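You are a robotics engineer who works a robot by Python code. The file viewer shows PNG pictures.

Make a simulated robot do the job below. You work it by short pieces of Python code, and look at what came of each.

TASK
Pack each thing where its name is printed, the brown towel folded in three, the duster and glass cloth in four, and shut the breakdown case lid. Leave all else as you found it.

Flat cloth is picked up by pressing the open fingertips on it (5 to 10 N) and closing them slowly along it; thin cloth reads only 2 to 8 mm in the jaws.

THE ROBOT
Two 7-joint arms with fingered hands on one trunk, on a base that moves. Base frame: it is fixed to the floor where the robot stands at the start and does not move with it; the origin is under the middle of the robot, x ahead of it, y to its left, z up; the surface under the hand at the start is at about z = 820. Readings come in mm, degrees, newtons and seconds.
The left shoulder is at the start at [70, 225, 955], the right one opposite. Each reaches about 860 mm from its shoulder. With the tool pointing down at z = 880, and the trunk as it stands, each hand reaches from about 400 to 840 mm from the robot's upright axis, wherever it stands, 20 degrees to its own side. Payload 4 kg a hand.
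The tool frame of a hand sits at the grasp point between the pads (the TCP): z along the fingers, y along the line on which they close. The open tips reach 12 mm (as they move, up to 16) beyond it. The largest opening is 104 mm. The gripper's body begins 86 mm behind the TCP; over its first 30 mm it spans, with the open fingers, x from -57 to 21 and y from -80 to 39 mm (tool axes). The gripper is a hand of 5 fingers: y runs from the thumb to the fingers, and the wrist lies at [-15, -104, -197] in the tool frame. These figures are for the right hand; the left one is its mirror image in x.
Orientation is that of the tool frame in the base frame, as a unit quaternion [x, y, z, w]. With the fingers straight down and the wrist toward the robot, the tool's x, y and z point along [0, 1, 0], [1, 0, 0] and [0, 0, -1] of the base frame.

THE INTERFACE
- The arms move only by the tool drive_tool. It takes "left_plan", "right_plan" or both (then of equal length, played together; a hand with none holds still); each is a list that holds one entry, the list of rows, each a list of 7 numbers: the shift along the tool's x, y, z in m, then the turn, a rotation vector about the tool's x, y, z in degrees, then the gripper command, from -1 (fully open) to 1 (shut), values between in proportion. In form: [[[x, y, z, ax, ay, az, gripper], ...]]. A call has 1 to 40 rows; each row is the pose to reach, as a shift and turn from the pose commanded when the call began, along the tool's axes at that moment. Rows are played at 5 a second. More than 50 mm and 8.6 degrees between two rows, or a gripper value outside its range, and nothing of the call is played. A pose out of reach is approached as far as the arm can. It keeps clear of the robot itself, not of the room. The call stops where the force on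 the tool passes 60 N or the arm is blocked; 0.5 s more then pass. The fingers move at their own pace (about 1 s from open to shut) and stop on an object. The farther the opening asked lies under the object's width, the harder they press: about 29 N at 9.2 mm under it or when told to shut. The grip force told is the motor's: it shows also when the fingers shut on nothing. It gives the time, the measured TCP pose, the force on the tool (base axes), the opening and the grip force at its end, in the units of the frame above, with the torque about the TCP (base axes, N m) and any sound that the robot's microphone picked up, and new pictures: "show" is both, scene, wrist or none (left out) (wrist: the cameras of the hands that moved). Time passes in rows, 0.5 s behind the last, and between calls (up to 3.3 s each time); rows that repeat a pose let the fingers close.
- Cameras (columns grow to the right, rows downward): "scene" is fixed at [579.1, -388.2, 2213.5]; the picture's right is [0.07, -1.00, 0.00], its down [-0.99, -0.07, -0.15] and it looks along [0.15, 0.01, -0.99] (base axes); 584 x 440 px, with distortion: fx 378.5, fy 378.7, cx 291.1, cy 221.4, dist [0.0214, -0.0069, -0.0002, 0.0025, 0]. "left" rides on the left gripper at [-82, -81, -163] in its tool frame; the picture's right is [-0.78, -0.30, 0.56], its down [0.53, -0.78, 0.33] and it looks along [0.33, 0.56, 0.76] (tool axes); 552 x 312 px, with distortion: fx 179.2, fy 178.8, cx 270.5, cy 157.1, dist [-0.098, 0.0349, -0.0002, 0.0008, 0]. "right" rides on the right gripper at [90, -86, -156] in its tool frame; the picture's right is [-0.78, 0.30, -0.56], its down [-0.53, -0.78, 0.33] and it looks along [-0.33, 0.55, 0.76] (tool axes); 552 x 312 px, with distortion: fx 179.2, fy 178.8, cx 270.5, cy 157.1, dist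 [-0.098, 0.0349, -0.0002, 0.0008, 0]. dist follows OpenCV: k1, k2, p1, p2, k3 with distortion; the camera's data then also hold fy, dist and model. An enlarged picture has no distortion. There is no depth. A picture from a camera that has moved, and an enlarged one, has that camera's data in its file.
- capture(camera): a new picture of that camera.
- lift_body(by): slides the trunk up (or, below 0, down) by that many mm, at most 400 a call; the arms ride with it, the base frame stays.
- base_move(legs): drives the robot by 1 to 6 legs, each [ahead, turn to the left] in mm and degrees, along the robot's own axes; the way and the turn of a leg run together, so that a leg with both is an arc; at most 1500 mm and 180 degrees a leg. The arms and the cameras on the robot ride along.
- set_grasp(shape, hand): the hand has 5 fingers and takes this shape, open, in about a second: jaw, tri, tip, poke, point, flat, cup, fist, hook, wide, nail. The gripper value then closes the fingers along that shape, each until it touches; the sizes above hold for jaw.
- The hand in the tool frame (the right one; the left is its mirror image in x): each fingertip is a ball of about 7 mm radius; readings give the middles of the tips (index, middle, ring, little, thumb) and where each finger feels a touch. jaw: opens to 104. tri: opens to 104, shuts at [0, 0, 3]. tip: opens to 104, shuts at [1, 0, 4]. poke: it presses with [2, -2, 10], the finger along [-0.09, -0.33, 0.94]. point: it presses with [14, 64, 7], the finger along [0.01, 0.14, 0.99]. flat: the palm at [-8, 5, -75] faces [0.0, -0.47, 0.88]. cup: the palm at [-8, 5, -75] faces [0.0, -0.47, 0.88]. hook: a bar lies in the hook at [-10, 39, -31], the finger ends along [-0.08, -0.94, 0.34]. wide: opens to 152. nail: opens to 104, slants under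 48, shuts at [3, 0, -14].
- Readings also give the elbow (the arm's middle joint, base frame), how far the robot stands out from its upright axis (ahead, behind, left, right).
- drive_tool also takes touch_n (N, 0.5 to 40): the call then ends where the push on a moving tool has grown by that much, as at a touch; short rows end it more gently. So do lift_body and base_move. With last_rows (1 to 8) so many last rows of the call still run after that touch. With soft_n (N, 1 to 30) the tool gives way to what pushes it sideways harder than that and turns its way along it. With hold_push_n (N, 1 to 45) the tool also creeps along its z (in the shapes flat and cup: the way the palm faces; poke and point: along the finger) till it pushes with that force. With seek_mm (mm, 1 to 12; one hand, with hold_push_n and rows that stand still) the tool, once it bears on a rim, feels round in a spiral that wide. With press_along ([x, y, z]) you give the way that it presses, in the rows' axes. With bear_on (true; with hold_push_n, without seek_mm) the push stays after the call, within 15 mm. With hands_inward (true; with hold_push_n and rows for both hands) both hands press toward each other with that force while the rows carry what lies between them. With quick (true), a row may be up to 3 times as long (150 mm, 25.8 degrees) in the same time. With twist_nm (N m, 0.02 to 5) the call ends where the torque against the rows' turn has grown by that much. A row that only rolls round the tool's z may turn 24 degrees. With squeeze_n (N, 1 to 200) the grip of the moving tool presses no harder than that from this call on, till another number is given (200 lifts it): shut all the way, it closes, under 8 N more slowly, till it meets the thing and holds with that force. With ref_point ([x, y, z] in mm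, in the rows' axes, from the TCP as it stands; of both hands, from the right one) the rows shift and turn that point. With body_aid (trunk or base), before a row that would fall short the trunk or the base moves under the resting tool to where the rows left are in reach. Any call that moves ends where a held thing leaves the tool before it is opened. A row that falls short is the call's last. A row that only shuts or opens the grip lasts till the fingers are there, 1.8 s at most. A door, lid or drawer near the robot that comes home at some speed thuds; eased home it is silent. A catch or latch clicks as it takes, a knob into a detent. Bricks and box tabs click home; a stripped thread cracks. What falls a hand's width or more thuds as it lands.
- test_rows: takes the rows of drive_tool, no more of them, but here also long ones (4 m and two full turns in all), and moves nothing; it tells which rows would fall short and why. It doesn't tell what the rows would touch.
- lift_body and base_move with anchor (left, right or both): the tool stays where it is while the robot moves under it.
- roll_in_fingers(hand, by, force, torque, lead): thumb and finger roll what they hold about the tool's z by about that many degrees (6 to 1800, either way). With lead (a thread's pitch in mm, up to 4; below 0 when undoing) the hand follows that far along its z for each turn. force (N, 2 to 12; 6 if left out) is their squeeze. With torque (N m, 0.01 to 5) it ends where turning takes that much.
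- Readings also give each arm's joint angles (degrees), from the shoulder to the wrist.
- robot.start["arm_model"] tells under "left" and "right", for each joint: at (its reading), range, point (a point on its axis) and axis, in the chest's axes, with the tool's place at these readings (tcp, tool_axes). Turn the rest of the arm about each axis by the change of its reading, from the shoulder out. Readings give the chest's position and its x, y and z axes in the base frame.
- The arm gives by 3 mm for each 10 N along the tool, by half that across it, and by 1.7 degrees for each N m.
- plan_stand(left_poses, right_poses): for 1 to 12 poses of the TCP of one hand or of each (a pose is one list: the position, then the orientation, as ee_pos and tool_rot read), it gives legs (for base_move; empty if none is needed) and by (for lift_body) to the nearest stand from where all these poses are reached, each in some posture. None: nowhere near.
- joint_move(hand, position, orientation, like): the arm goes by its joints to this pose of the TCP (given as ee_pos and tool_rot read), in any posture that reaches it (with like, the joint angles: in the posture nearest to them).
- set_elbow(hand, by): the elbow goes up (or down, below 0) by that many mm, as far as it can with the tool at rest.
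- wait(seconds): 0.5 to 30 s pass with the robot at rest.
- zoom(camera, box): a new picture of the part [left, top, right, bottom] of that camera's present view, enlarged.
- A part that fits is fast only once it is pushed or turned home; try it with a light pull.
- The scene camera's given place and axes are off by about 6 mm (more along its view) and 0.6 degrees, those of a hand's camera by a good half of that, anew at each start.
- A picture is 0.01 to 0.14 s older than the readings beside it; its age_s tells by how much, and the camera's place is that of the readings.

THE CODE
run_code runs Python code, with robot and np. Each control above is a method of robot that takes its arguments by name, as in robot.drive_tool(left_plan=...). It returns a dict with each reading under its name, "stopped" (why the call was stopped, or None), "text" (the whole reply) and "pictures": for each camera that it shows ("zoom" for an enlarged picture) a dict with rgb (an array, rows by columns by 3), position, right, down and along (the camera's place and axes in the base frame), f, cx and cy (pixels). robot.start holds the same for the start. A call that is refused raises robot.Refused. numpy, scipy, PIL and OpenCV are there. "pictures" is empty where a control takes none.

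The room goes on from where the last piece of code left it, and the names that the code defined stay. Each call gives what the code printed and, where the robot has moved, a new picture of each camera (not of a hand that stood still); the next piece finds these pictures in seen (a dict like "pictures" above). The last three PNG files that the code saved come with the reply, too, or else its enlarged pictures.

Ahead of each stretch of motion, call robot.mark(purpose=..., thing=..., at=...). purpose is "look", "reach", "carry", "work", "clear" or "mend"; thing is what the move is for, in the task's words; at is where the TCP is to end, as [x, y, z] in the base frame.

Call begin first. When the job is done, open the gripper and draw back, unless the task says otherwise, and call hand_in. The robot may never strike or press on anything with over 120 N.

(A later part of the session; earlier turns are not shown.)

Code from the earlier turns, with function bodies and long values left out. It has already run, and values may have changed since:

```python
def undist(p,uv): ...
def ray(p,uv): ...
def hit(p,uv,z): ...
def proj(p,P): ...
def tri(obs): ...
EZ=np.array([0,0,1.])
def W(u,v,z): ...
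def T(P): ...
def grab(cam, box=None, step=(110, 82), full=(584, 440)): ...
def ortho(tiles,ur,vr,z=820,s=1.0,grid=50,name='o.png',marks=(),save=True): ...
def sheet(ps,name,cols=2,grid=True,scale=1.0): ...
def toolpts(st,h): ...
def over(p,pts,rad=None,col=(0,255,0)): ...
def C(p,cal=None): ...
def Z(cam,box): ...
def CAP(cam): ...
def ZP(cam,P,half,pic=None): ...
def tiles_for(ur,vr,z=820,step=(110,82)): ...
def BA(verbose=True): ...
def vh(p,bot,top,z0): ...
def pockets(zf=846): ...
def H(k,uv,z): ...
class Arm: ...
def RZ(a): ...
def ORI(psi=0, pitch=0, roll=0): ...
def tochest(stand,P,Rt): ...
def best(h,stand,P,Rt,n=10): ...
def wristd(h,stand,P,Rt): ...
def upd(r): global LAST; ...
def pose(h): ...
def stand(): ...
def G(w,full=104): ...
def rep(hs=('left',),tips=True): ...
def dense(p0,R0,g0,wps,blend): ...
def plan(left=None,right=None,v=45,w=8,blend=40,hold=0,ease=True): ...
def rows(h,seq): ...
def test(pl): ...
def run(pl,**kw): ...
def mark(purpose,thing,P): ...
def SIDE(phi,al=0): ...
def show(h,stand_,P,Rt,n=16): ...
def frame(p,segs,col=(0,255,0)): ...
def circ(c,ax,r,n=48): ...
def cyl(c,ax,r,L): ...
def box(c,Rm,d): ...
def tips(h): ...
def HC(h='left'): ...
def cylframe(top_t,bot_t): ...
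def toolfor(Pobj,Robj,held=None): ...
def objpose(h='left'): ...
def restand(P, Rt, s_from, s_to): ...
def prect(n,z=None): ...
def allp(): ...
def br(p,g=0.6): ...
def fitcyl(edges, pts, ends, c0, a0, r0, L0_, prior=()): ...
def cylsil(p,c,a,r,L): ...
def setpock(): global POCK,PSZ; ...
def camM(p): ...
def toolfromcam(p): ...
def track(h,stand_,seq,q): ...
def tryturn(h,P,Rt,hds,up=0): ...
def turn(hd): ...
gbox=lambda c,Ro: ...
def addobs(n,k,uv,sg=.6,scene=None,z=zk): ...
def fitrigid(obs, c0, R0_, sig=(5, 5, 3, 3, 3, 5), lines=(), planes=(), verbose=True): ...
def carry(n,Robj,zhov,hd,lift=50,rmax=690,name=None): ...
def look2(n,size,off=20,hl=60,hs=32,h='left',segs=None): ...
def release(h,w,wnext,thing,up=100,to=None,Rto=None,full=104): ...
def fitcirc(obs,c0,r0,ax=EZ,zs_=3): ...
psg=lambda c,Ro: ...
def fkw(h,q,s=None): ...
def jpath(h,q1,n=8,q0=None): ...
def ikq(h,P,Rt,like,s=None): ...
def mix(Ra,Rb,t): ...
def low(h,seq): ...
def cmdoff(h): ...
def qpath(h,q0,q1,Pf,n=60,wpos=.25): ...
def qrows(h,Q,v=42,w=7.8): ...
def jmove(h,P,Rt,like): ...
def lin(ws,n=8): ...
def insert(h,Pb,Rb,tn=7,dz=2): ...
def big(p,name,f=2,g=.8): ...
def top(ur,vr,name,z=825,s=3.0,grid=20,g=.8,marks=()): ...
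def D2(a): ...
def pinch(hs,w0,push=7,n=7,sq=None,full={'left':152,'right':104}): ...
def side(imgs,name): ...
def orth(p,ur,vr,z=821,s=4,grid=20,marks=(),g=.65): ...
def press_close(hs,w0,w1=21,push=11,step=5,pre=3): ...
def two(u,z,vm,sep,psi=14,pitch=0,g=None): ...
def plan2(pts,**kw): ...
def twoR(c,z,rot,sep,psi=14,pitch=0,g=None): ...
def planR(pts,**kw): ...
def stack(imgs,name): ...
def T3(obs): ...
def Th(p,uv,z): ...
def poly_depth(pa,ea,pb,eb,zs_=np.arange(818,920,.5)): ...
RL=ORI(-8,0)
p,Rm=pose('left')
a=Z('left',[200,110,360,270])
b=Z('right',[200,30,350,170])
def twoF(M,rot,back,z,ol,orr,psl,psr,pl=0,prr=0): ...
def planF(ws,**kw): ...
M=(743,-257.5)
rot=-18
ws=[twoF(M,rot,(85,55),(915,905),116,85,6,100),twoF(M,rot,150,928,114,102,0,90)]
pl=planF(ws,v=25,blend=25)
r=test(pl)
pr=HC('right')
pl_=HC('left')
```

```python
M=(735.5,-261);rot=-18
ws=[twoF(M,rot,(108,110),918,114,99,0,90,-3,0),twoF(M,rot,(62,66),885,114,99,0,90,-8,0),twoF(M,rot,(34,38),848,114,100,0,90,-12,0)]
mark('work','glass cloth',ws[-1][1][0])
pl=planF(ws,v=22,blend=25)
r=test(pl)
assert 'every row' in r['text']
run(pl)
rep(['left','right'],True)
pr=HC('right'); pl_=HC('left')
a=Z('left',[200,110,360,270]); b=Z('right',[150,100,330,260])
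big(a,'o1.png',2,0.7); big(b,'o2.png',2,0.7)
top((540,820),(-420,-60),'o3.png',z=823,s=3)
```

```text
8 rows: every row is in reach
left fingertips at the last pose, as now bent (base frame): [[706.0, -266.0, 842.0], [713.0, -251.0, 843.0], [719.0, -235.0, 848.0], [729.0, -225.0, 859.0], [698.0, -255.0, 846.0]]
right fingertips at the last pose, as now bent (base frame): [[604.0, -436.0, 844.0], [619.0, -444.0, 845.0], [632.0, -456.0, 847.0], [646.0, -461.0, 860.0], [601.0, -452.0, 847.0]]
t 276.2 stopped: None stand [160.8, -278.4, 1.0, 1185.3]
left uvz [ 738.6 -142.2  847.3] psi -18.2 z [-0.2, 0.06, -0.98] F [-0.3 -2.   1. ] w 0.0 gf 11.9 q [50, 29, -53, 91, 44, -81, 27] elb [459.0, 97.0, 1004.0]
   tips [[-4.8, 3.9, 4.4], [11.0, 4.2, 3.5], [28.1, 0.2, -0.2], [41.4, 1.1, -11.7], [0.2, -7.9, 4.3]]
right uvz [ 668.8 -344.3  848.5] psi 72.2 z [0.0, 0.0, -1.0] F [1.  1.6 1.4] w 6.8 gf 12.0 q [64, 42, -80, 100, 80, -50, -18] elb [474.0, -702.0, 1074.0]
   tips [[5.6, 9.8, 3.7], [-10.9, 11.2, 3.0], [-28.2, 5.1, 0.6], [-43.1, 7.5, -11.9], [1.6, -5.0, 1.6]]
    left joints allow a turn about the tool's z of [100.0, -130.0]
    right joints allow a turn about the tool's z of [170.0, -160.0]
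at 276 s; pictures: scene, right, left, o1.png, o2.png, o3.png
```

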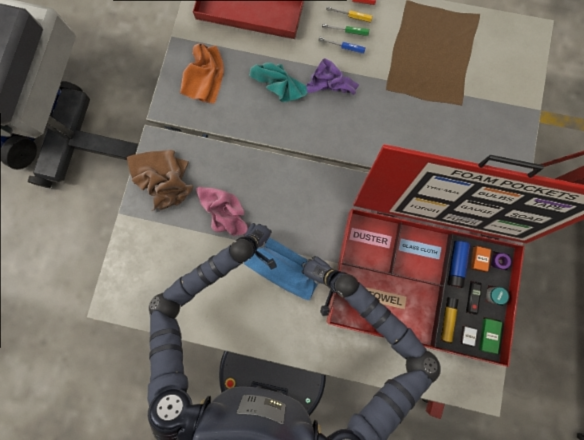

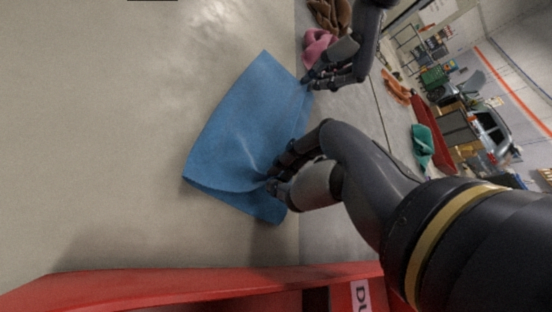

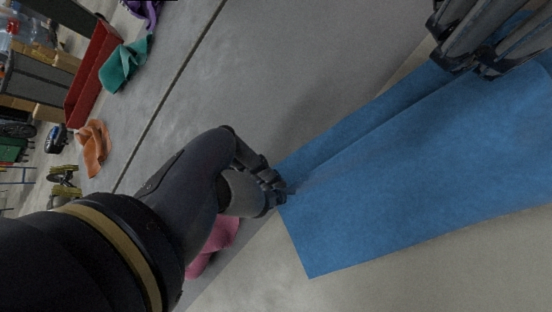

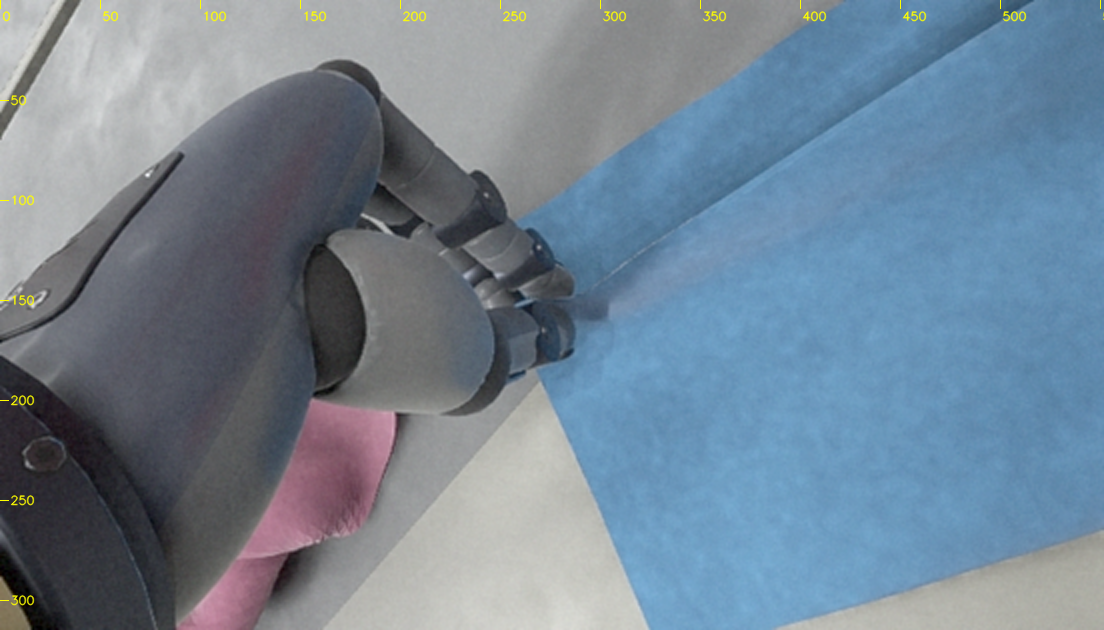

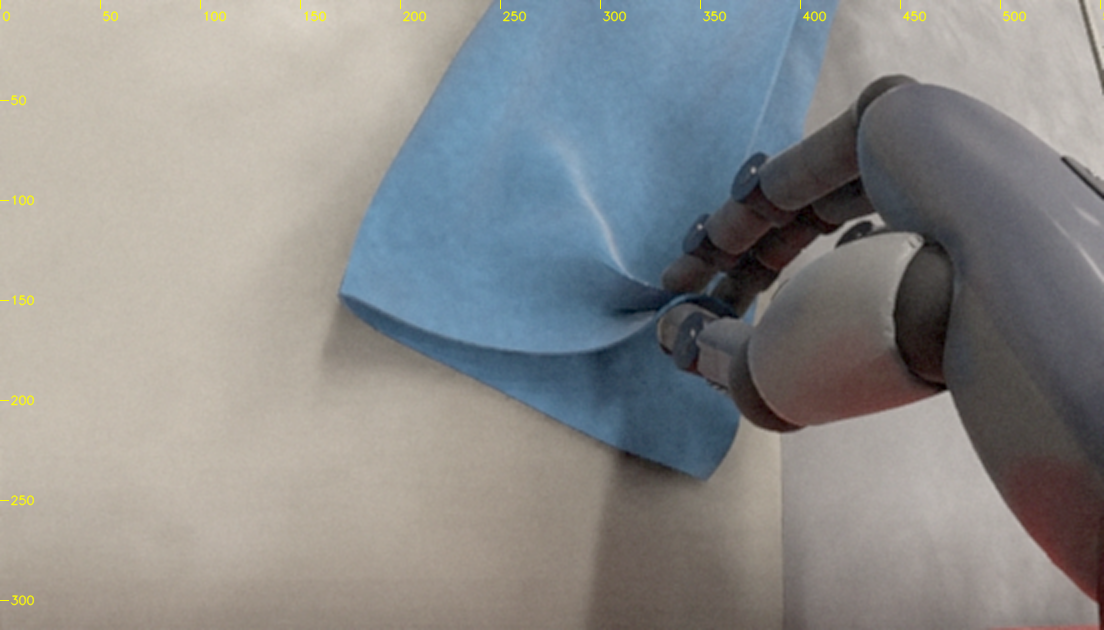

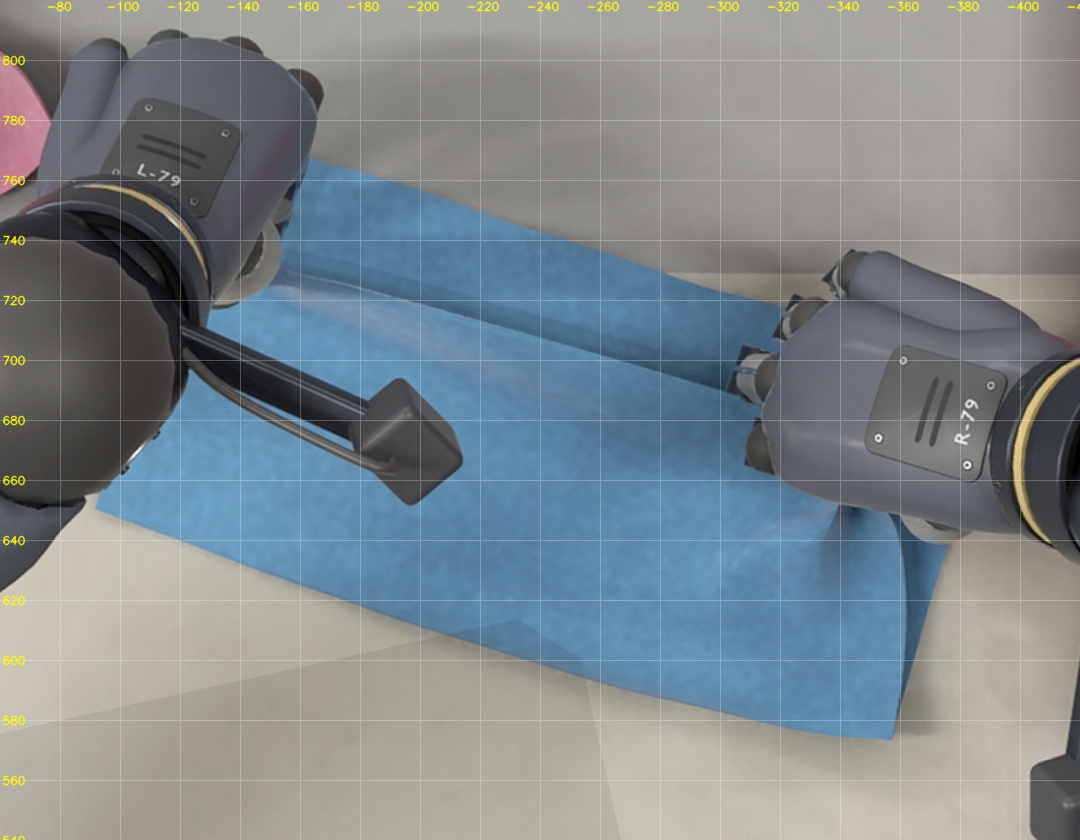

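```python
n2=D2(-18);e2=D2(72)
pL,RL=pose('left');pR,RR=pose('right')
pL=pL+n2*3-EZ*2;pR=pR-n2*3
mark('clear','glass cloth',pR+EZ*90)
pl={'left':[(pL,RL,1.0),(pL,RL,G(20,152)),(pL+n2*4,RL,G(44,152)),(pL+n2*8+e2*6,RL,G(60,152)),(pL+n2*10+e2*22+EZ*8,RL,G(60,152)),(pL+n2*8+e2*42+EZ*30,RL,G(60,152)),(pL+e2*56+EZ*58,RL,G(60,152)),(pL-n2*10+e2*62+EZ*72,RL,G(60,152))],
    'right':[(pR,RR,1.0),(pR,RR,G(20)),(pR-e2*3,RR,G(40)),(pR-e2*6,RR,G(58)),(pR-e2*7+EZ*12,RR,G(58)),(pR-e2*8+EZ*36,RR,G(58)),(pR-e2*12+EZ*62-n2*8,RR,G(58)),(pR-e2*15+EZ*74-n2*14,RR,G(58))]}
r=test(pl)
assert 'every row' in r['text']
run(pl)
rep(['left','right'],True)
pr=HC('right'); pl_=HC('left')
a=Z('left',[250,40,500,260]); b=Z('right',[130,40,330,260])
big(a,'o1.png',2,0.7); big(b,'o2.png',2,0.7)
top((540,820),(-420,-60),'o3.png',z=823,s=3)
```

```text
8 rows: every row is in reach
left fingertips at the last pose, as now bent (base frame): [[728.0, -208.0, 912.0], [735.0, -193.0, 913.0], [741.0, -177.0, 918.0], [751.0, -167.0, 929.0], [721.0, -197.0, 916.0]]
right fingertips at the last pose, as now bent (base frame): [[582.0, -442.0, 918.0], [597.0, -448.0, 919.0], [609.0, -462.0, 921.0], [624.0, -466.0, 934.0], [579.0, -457.0, 921.0]]
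t 278.9 stopped: None stand [161.0, -278.2, 1.0, 1184.4]
left uvz [750.7 -81.2 917.9] psi -18.2 z [-0.2, 0.06, -0.98] F [ 1.5 -2.6  1.1] w 59.2 gf 0.0 q [55, 35, -47, 92, 52, -86, 21] elb [460.0, 129.0, 1037.0]
   tips [[-5.4, 37.4, 4.3], [10.6, 37.0, 3.6], [28.4, 37.2, 0.2], [41.7, 38.8, -11.9], [0.1, -38.2, 3.8]]
right uvz [ 647.7 -353.3  922.1] psi 72.2 z [0.0, 0.0, -1.0] F [1.6 0.2 1.2] w 57.4 gf 0.1 q [71, 46, -77, 109, 84, -56, -12] elb [468.0, -723.0, 1108.0]
   tips [[5.7, 36.1, 3.9], [-11.2, 36.3, 4.2], [-28.4, 35.4, 1.2], [-43.1, 39.6, -12.0], [-0.7, -37.0, 2.8]]
    left joints allow a turn about the tool's z of [100.0, -140.0]
    right joints allow a turn about the tool's z of [160.0, -170.0]
at 279 s; pictures: scene, right, left, o1.png, o2.png, o3.png
```

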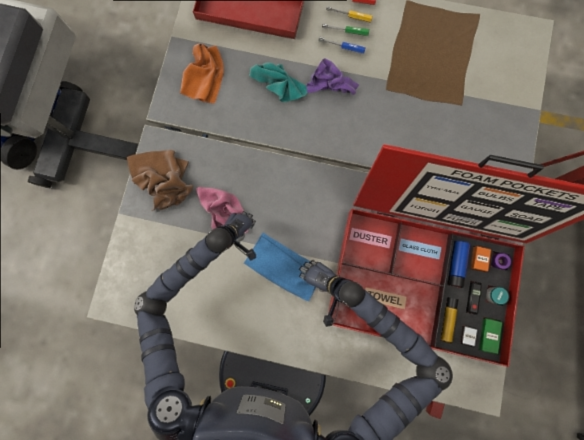

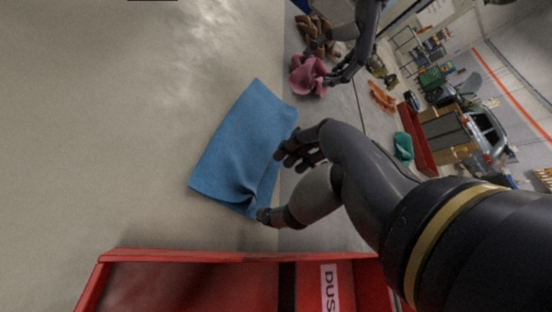

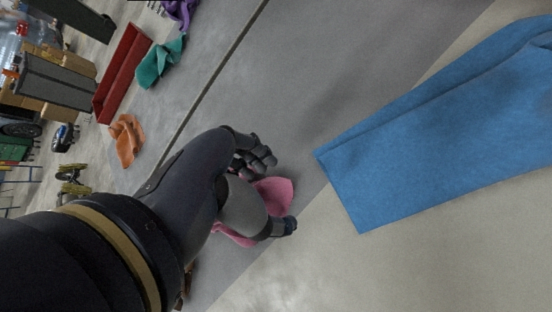

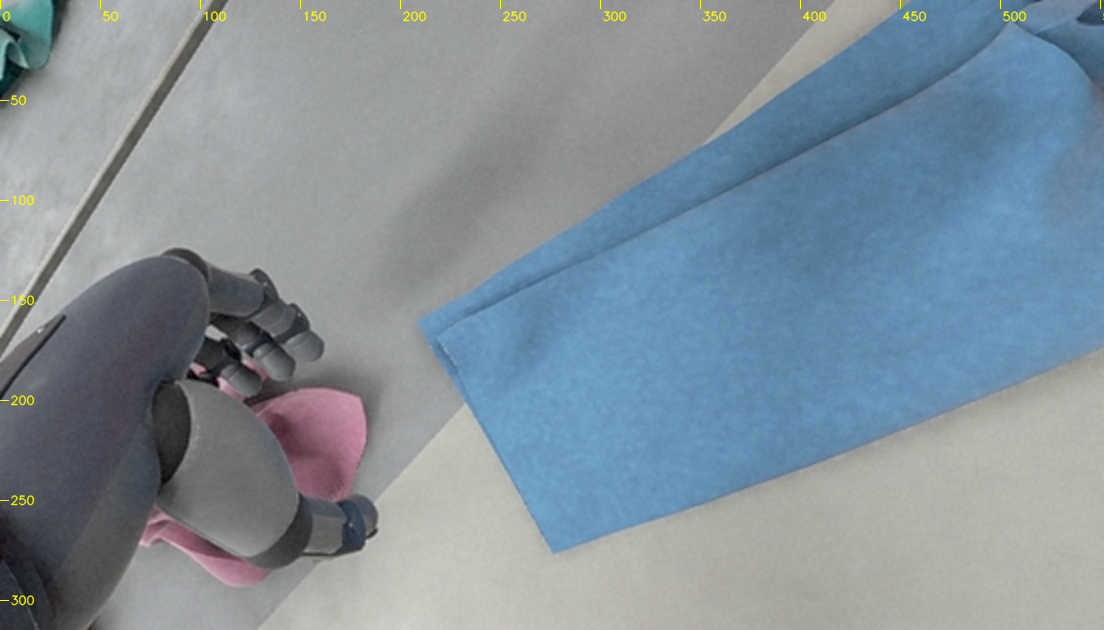

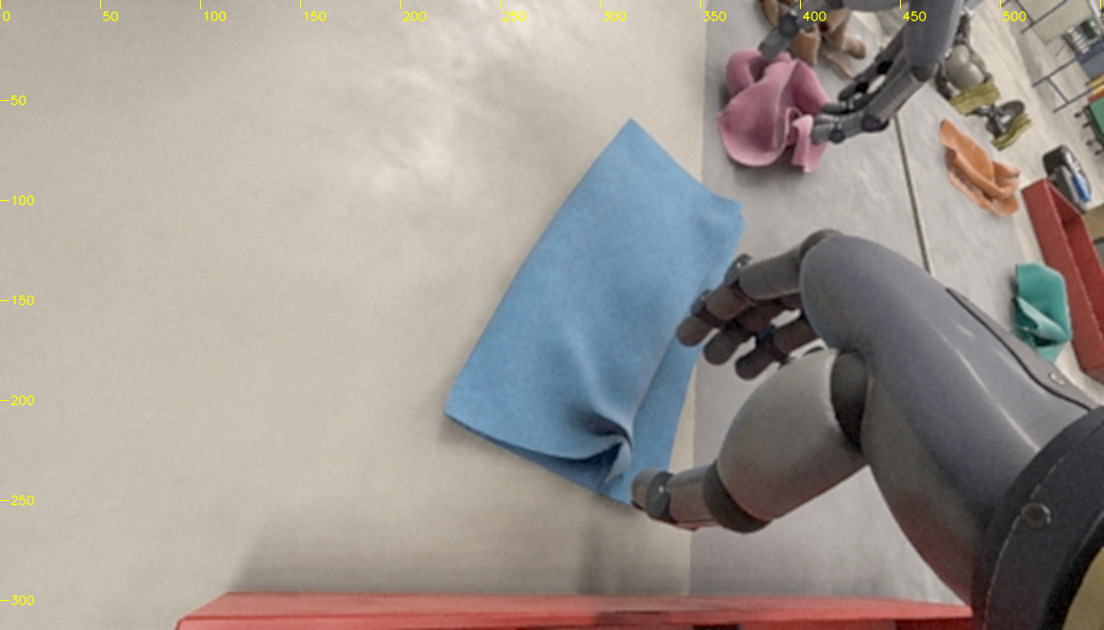

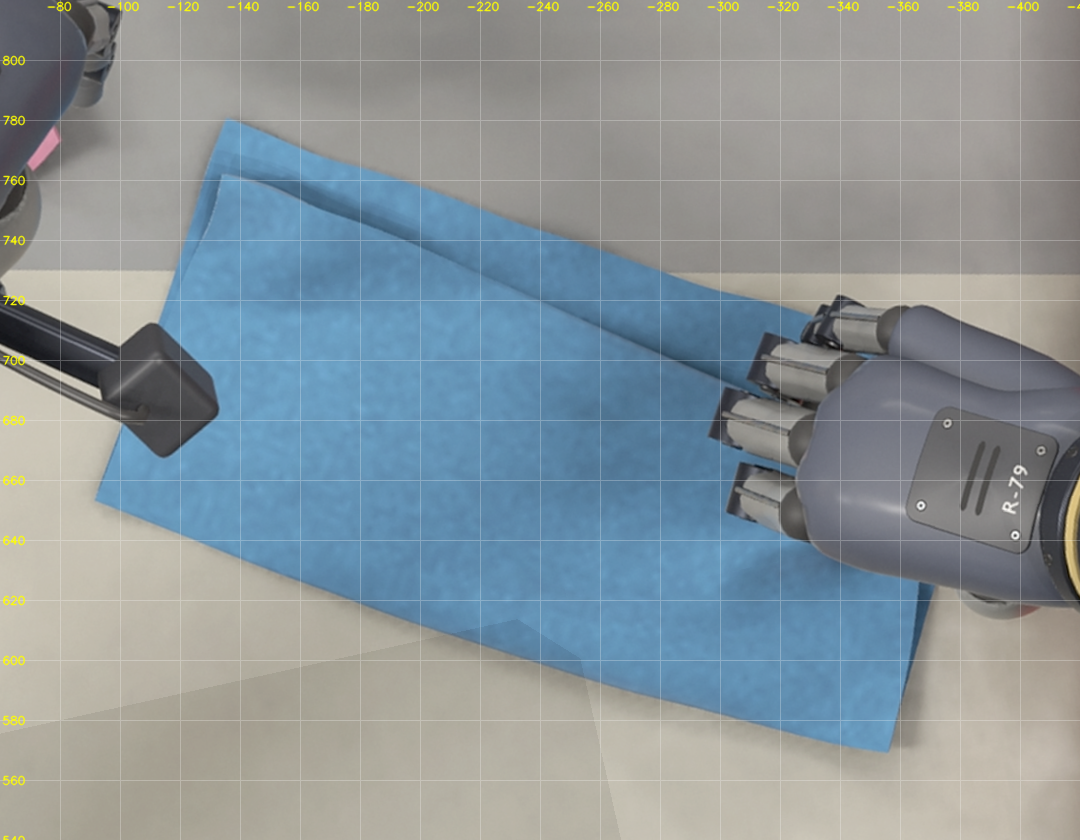

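```python
a=Z('left',[470,0,552,70]); b=Z('right',[215,165,285,235])
big(a,'o1.png',2,0.7); big(b,'o2.png',2,0.7)
```

```text
at 279 s; pictures: o1.png, o2.png
```

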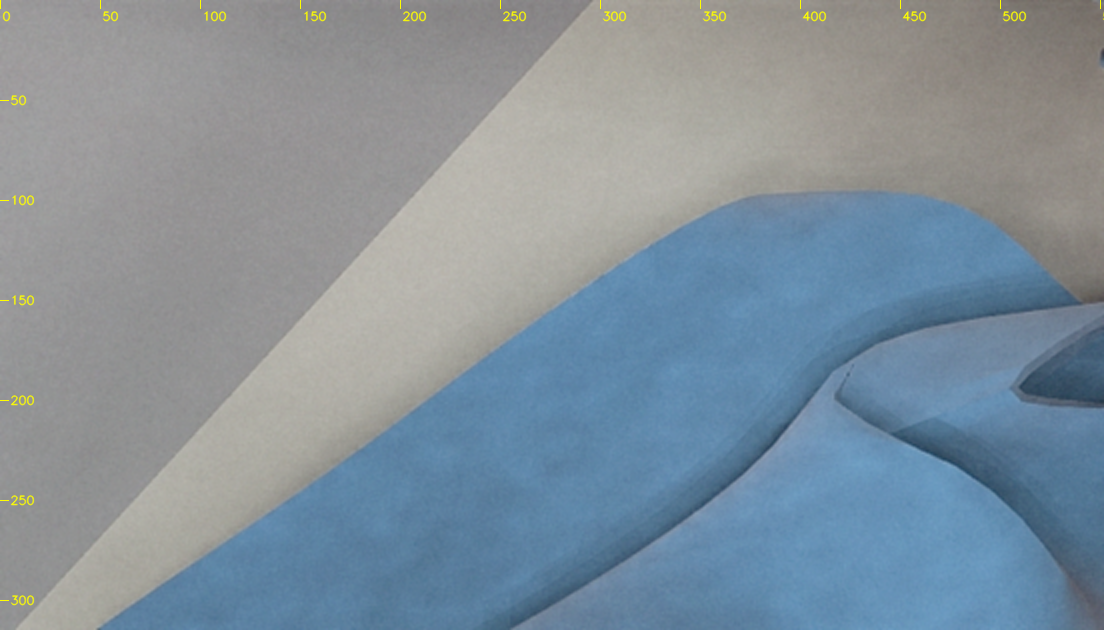

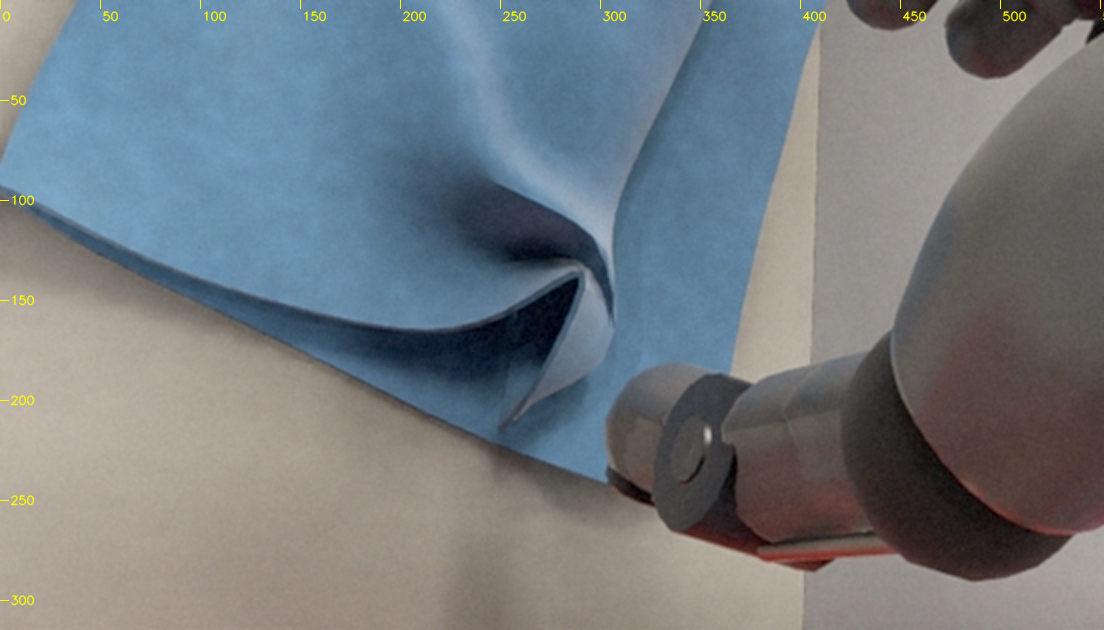

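```python
print('peak',T3([(b,(290,136)),(a,(507,194))]))
print('valley',T3([(b,(306,160)),(a,(418,198))]))
print('tip',Th(b,(251,215),822),Th(b,(251,215),826))
for uv in [(215,165),(100,140),(303,240),(250,222),(0,95),(367,185),(408,15)]: print(uv,Th(b,uv,822),Th(b,uv,830))
for uv in [(380,97),(450,97),(490,112),(540,150)]: print(uv,Th(a,uv,822),Th(a,uv,830))
pr=HC('right');print(Th(pr,(189,186),824),Th(pr,(257,78),822))
```

```text
peak (array([ 663.7, -354.7,  843.9]), array([0.3, 0.3]))
valley (array([ 675.8, -359.1,  833. ]), array([0.7, 0.7]))
tip [ 662.4 -379.1  822. ] [ 660.4 -379.6  826. ]
(215, 165) [ 646.6 -364.   822. ] [ 643.2 -365.5  830. ]
(100, 140) [ 605.9 -361.8  822. ] [ 603.8 -363.3  830. ]
(303, 240) [ 684.  -385.4  822. ] [ 679.5 -386.2  830. ]
(250, 222) [ 662.3 -381.4  822. ] [ 658.4 -382.3  830. ]
(0, 95) [ 573.3 -353.2  822. ] [ 572.2 -355.   830. ]
(367, 185) [ 710.6 -362.6  822. ] [ 705.2 -364.1  830. ]
(408, 15) [ 728.1 -287.1  822. ] [ 722.2 -291.   830. ]
(380, 97) [ 697.3 -389.2  822. ] [ 697. -382.  830.]
(450, 97) [ 685.7 -392.4  822. ] [ 685.7 -385.1  830. ]
(490, 112) [ 677.1 -390.7  822. ] [ 677.3 -383.5  830. ]
(540, 150) [ 663.9 -384.4  822. ] [ 664.5 -377.4  830. ]
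[ 574.5 -353.1  824. ] [658.7 -88.6 822. ]
at 279 s; pictures: none, as the robot has not moved
```

```python
R2=ORI(72,10);th=np.array([-0.7,-41,2.7])
def atth(u,v,z,Rm=R2,t=th): return W(u,v,z)-Rm@t
mark('work','glass cloth',atth(700,-384,833))
pl=plan(right=[(atth(644,-374,860),R2,G(66)),(atth(645,-373,831.5),R2,G(66)),(atth(672,-376,831.5),R2,G(66)),(atth(700,-385,833),R2,G(66)),(atth(710,-390,850),R2,G(66)),(atth(680,-392,895),ORI(72,3),G(60))],v=[30,18,12,12,18,30],blend=6)
r=test(pl)
assert 'every row' in r['text']
run(pl)
rep(['right'],True)
a=Z('left',[440,0,552,100]); b=Z('right',[150,110,310,260])
big(a,'o1.png',2,0.7); big(b,'o2.png',2,0.7)
top((540,820),(-420,-60),'o3.png',z=823,s=3)
```

```text
13 rows: every row is in reach
right fingertips at the last pose, as now bent (base frame): [[637.0, -426.0, 902.0], [652.0, -434.0, 902.0], [667.0, -442.0, 906.0], [681.0, -447.0, 919.0], [609.0, -494.0, 900.0]]
t 281.8 stopped: None stand [160.9, -278.4, 1.0, 1184.8]
right uvz [ 691.5 -354.4  904.6] psi 71.9 z [0.02, 0.05, -1.0] F [ 1.5  0.9 -0.4] w 59.8 gf 0.1 q [69, 44, -78, 99, 88, -52, -21] elb [476.0, -711.0, 1099.0]
   tips [[5.6, 36.7, 4.2], [-10.8, 37.0, 4.2], [-27.6, 37.3, 1.7], [-42.6, 40.1, -11.6], [0.2, -37.8, 3.5]]
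    right joints allow a turn about the tool's z of [170.0, -160.0]
at 282 s; pictures: scene, right, o1.png, o2.png, o3.png
```

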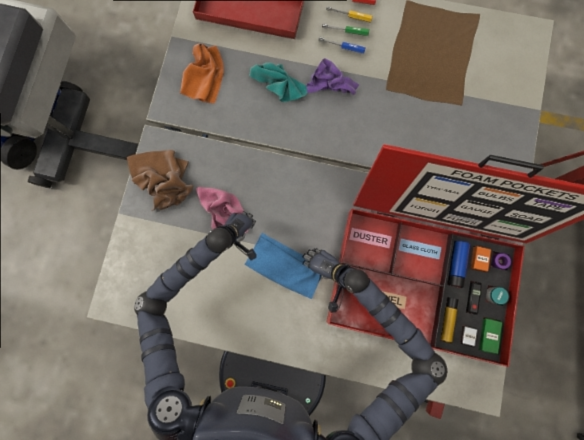

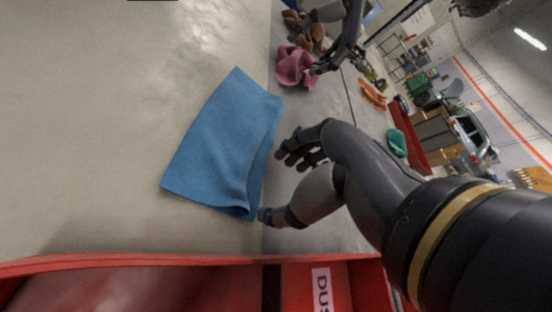

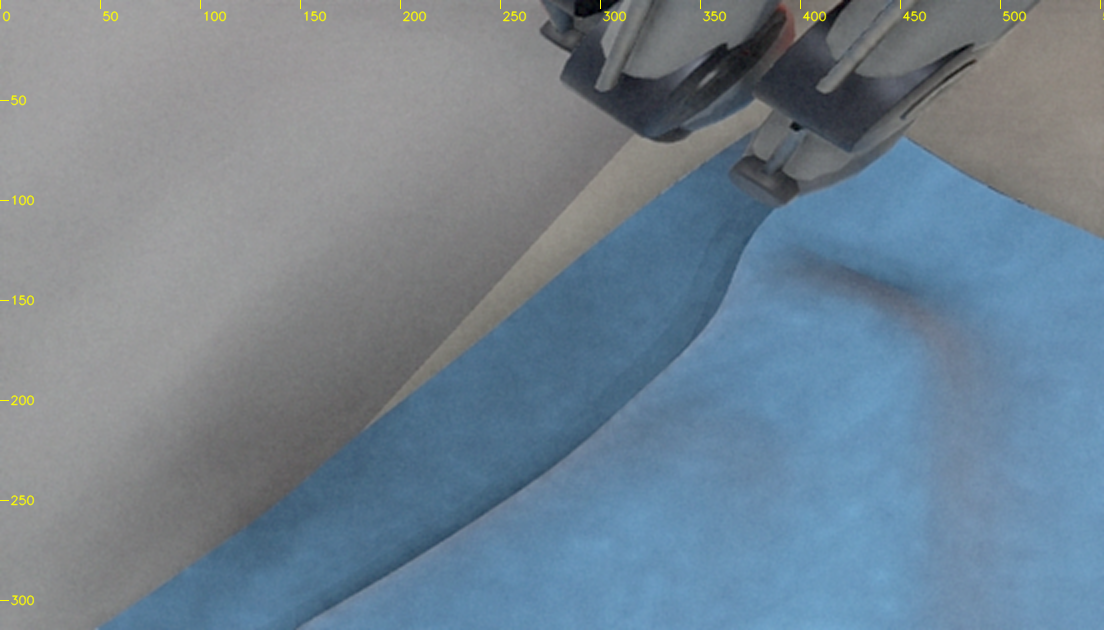

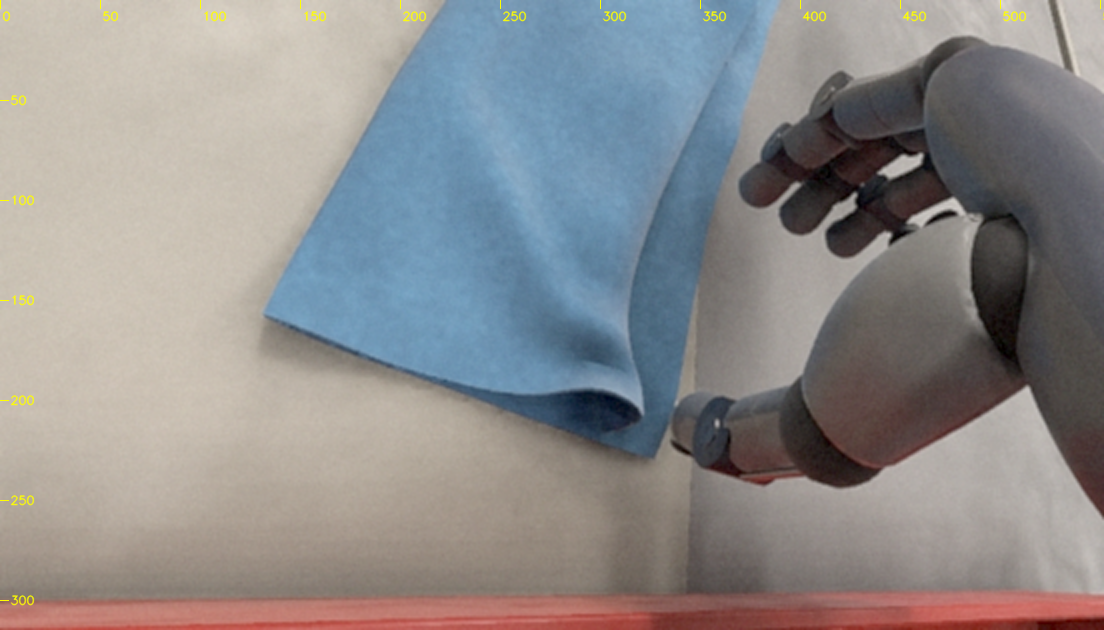

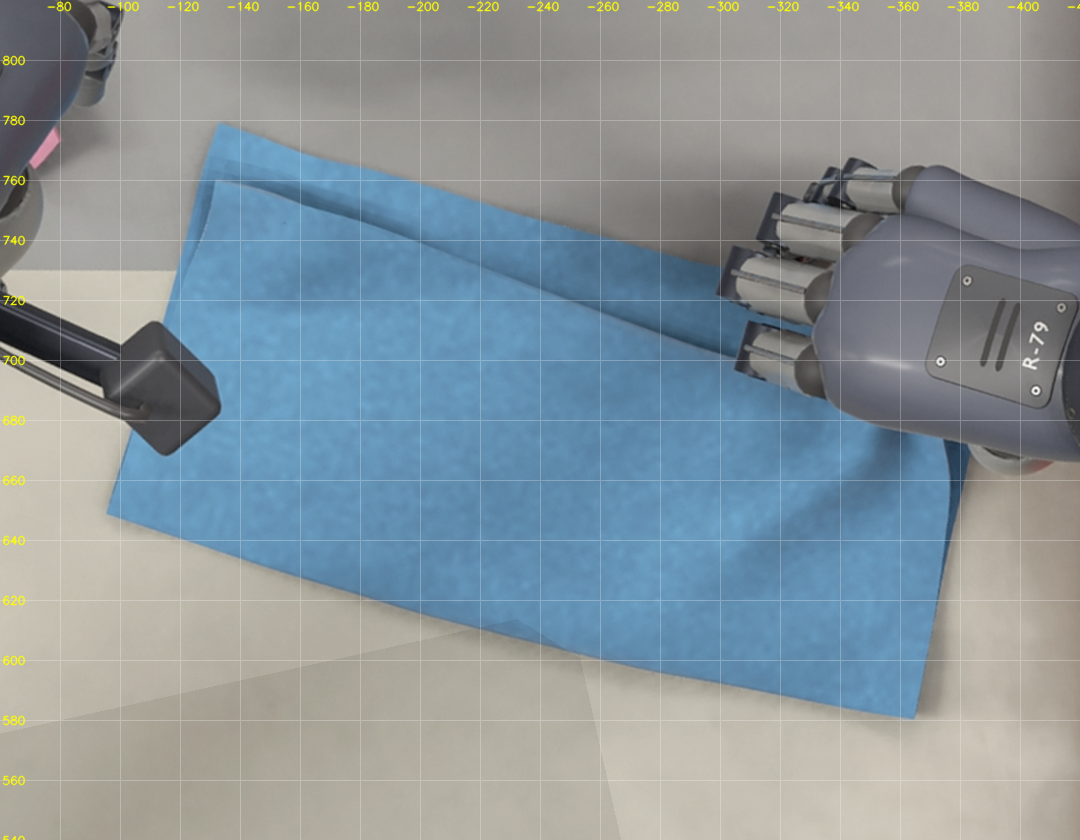

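```python
R2=ORI(78,1.0)
mark('reach','glass cloth',W(645,-353.5,833))
RLp=ORI(-25,-3)
pl=plan(right=[(W(655,-354,880),ORI(77,1),G(52)),(W(645,-353.5,862),R2,G(50)),(W(645,-353.5,836),R2,G(50))],
        left=[(W(735,-50,935),ORI(-20,-9),G(60,152)),(W(712,-5,950),ORI(-23,-5),G(60,152)),(W(700,20,955),RLp,G(60,152))],v=[35,30,18],blend=10)
r=test(pl)
assert 'every row' in r['text']
run(pl)
rep(['right'],True)
b=Z('right',[180,110,340,260])
r=press_close(['right'],50,18,push=9,step=5,pre=3)
rep(['right'],True)
b3=Z('right',[180,110,340,260])
big(b,'o1.png',2,0.6);big(b3,'o2.png',2,0.6)
top((540,820),(-420,-60),'o3.png',z=823,s=3)
```

```text
6 rows: every row is in reach
left fingertips at the last pose, as now bent (base frame): [[721.0, -119.0, 950.0], [731.0, -105.0, 950.0], [740.0, -91.0, 954.0], [751.0, -81.0, 966.0], [663.0, -72.0, 955.0]]
right fingertips at the last pose, as now bent (base frame): [[587.0, -416.0, 833.0], [603.0, -422.0, 833.0], [619.0, -429.0, 836.0], [634.0, -431.0, 849.0], [566.0, -488.0, 833.0]]
t 283.5 stopped: None stand [160.9, -278.3, 1.0, 1185.5]
right uvz [ 644.7 -352.9  836. ] psi 77.8 z [0.0, 0.02, -1.0] F [ 1.  -0.4  1.9] w 49.9 gf 0.0 q [62, 44, -81, 102, 84, -49, -26] elb [462.0, -714.0, 1071.0]
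   tips [[6.6, 32.2, 4.2], [-10.8, 32.3, 4.2], [-28.5, 33.2, 1.1], [-42.9, 35.0, -11.5], [-0.4, -33.3, 2.5]]
    left joints allow a turn about the tool's z of [170.0, -160.0]
    right joints allow a turn about the tool's z of [170.0, -160.0]
t 287.2 stopped: None stand [160.0, -278.0, 1.0, 1185.5]
right uvz [ 645.8 -351.1  830.8] psi 77.7 z [0.01, 0.03, -1.0] F [1.  2.4 9.3] w 19.2 gf 8.2 q [61, 44, -81, 102, 84, -48, -27] elb [460.0, -713.0, 1068.0]
   tips [[6.4, 14.0, 2.5], [-10.4, 16.3, 2.7], [-27.8, 13.5, 0.7], [-41.9, 14.6, -12.1], [1.0, -5.7, 0.2]]
    left_mean force [0.63, -2.14, 2.01]
    right_mean force [1.54, 0.81, 7.08]
    right joints allow a turn about the tool's z of [170.0, -160.0]
at 287 s; pictures: scene, right, left, o1.png, o2.png, o3.png
```

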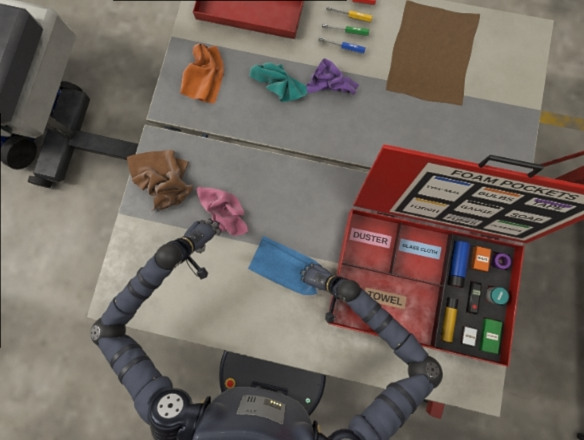

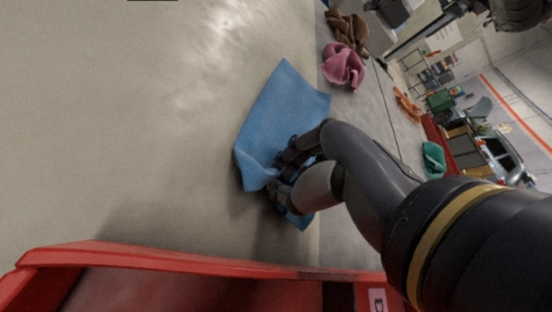

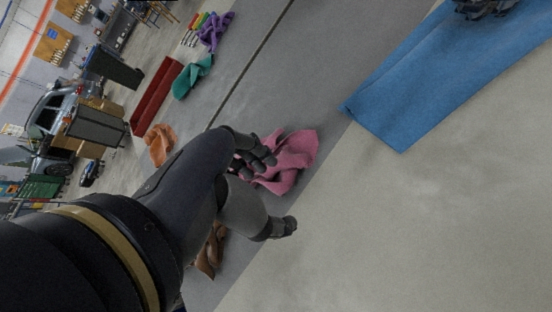

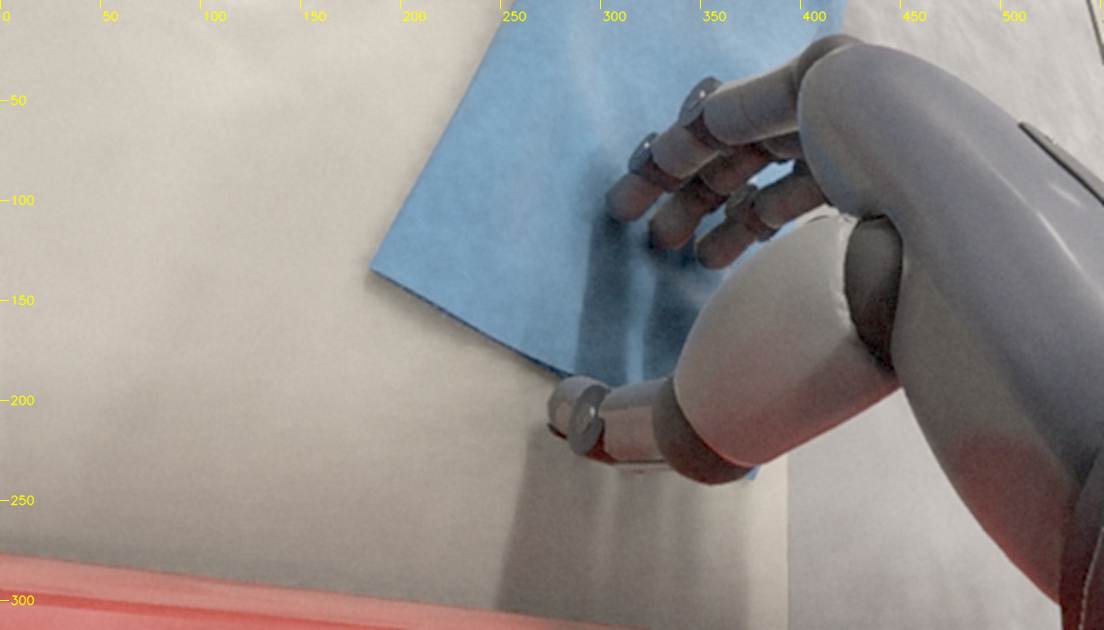

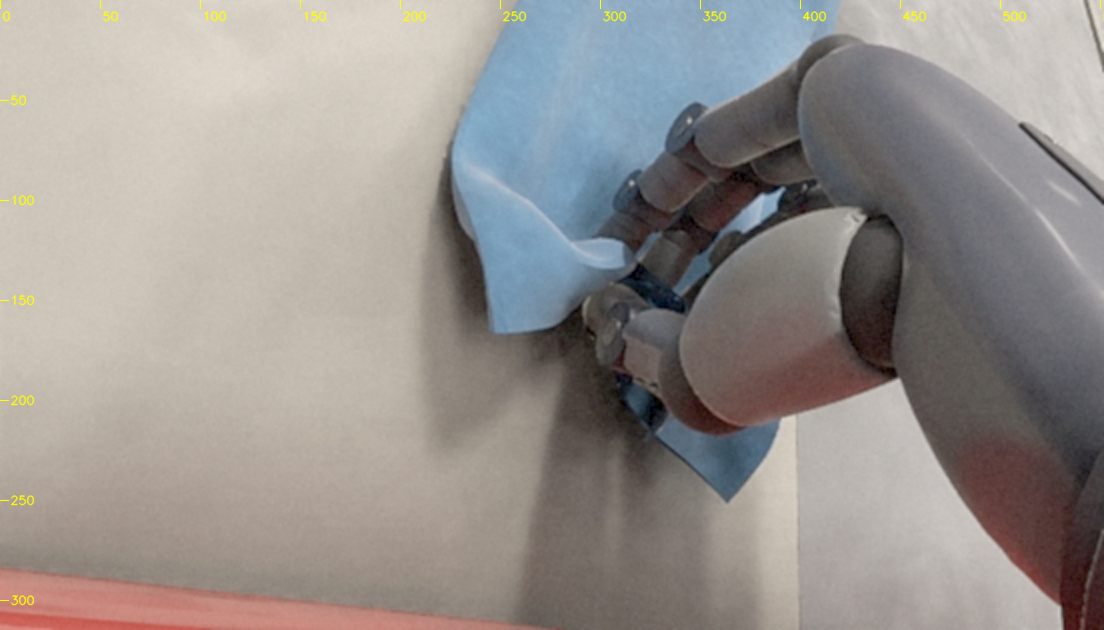

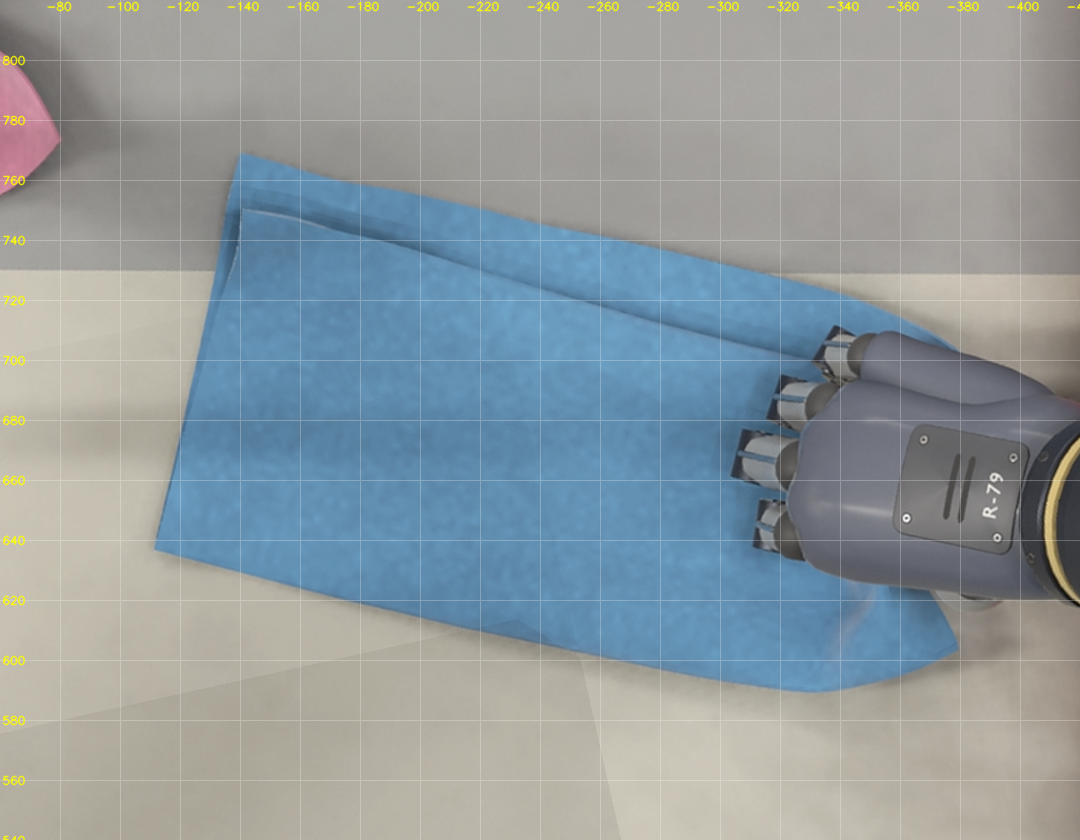

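```python
p,Rm=pose('right')
e2=D2(78);n2=D2(-12)
E0=W(694,-124,0)
def at(d,z,E=None): 
    E=E0 if E is None else E
    P=E-e2*d;P[2]=z;return P
mark('work','glass cloth',at(135,915))
pl={'right':[(p+EZ*1,Rm,G(12)),(p+EZ*3,Rm,G(5)),(p+EZ*7,Rm,1.0),(p+EZ*12,Rm,1.0)]}
seq=[(229,858,0),(218,877,0),(200,896,-2),(178,910,-4),(156,917,-6),(142,918,-7),(136,917,-7)]
pl['right']+=[(at(d,z),ORI(78,pt),1.0) for d,z,pt in seq]
r=run(pl,squeeze_n=12)
rep(['right'],True)
pl_=HC('left')
a=Z('left',[320,0,552,170]); b=Z('right',[150,40,370,260])
big(a,'o1.png',2,0.7); big(b,'o2.png',2,0.7)
top((540,820),(-420,-60),'o3.png',z=823,s=3)
```

```text
t 289.8 stopped: None stand [160.9, -278.4, 1.0, 1184.4]
right uvz [ 665.4 -258.1  911.1] psi 78.1 z [-0.03, -0.13, -0.99] F [ 1.7 -1.   0.3] w 10.8 gf 11.6 q [75, 25, -82, 94, 82, -64, -10] elb [534.0, -620.0, 1110.0]
   tips [[6.5, 13.7, 3.7], [-11.5, 11.9, 3.5], [-27.5, 8.6, 0.6], [-42.2, 9.4, -12.3], [1.4, -5.6, 0.4]]
    right joints allow a turn about the tool's z of [190.0, -150.0]
at 290 s; pictures: scene, right, o1.png, o2.png, o3.png
```

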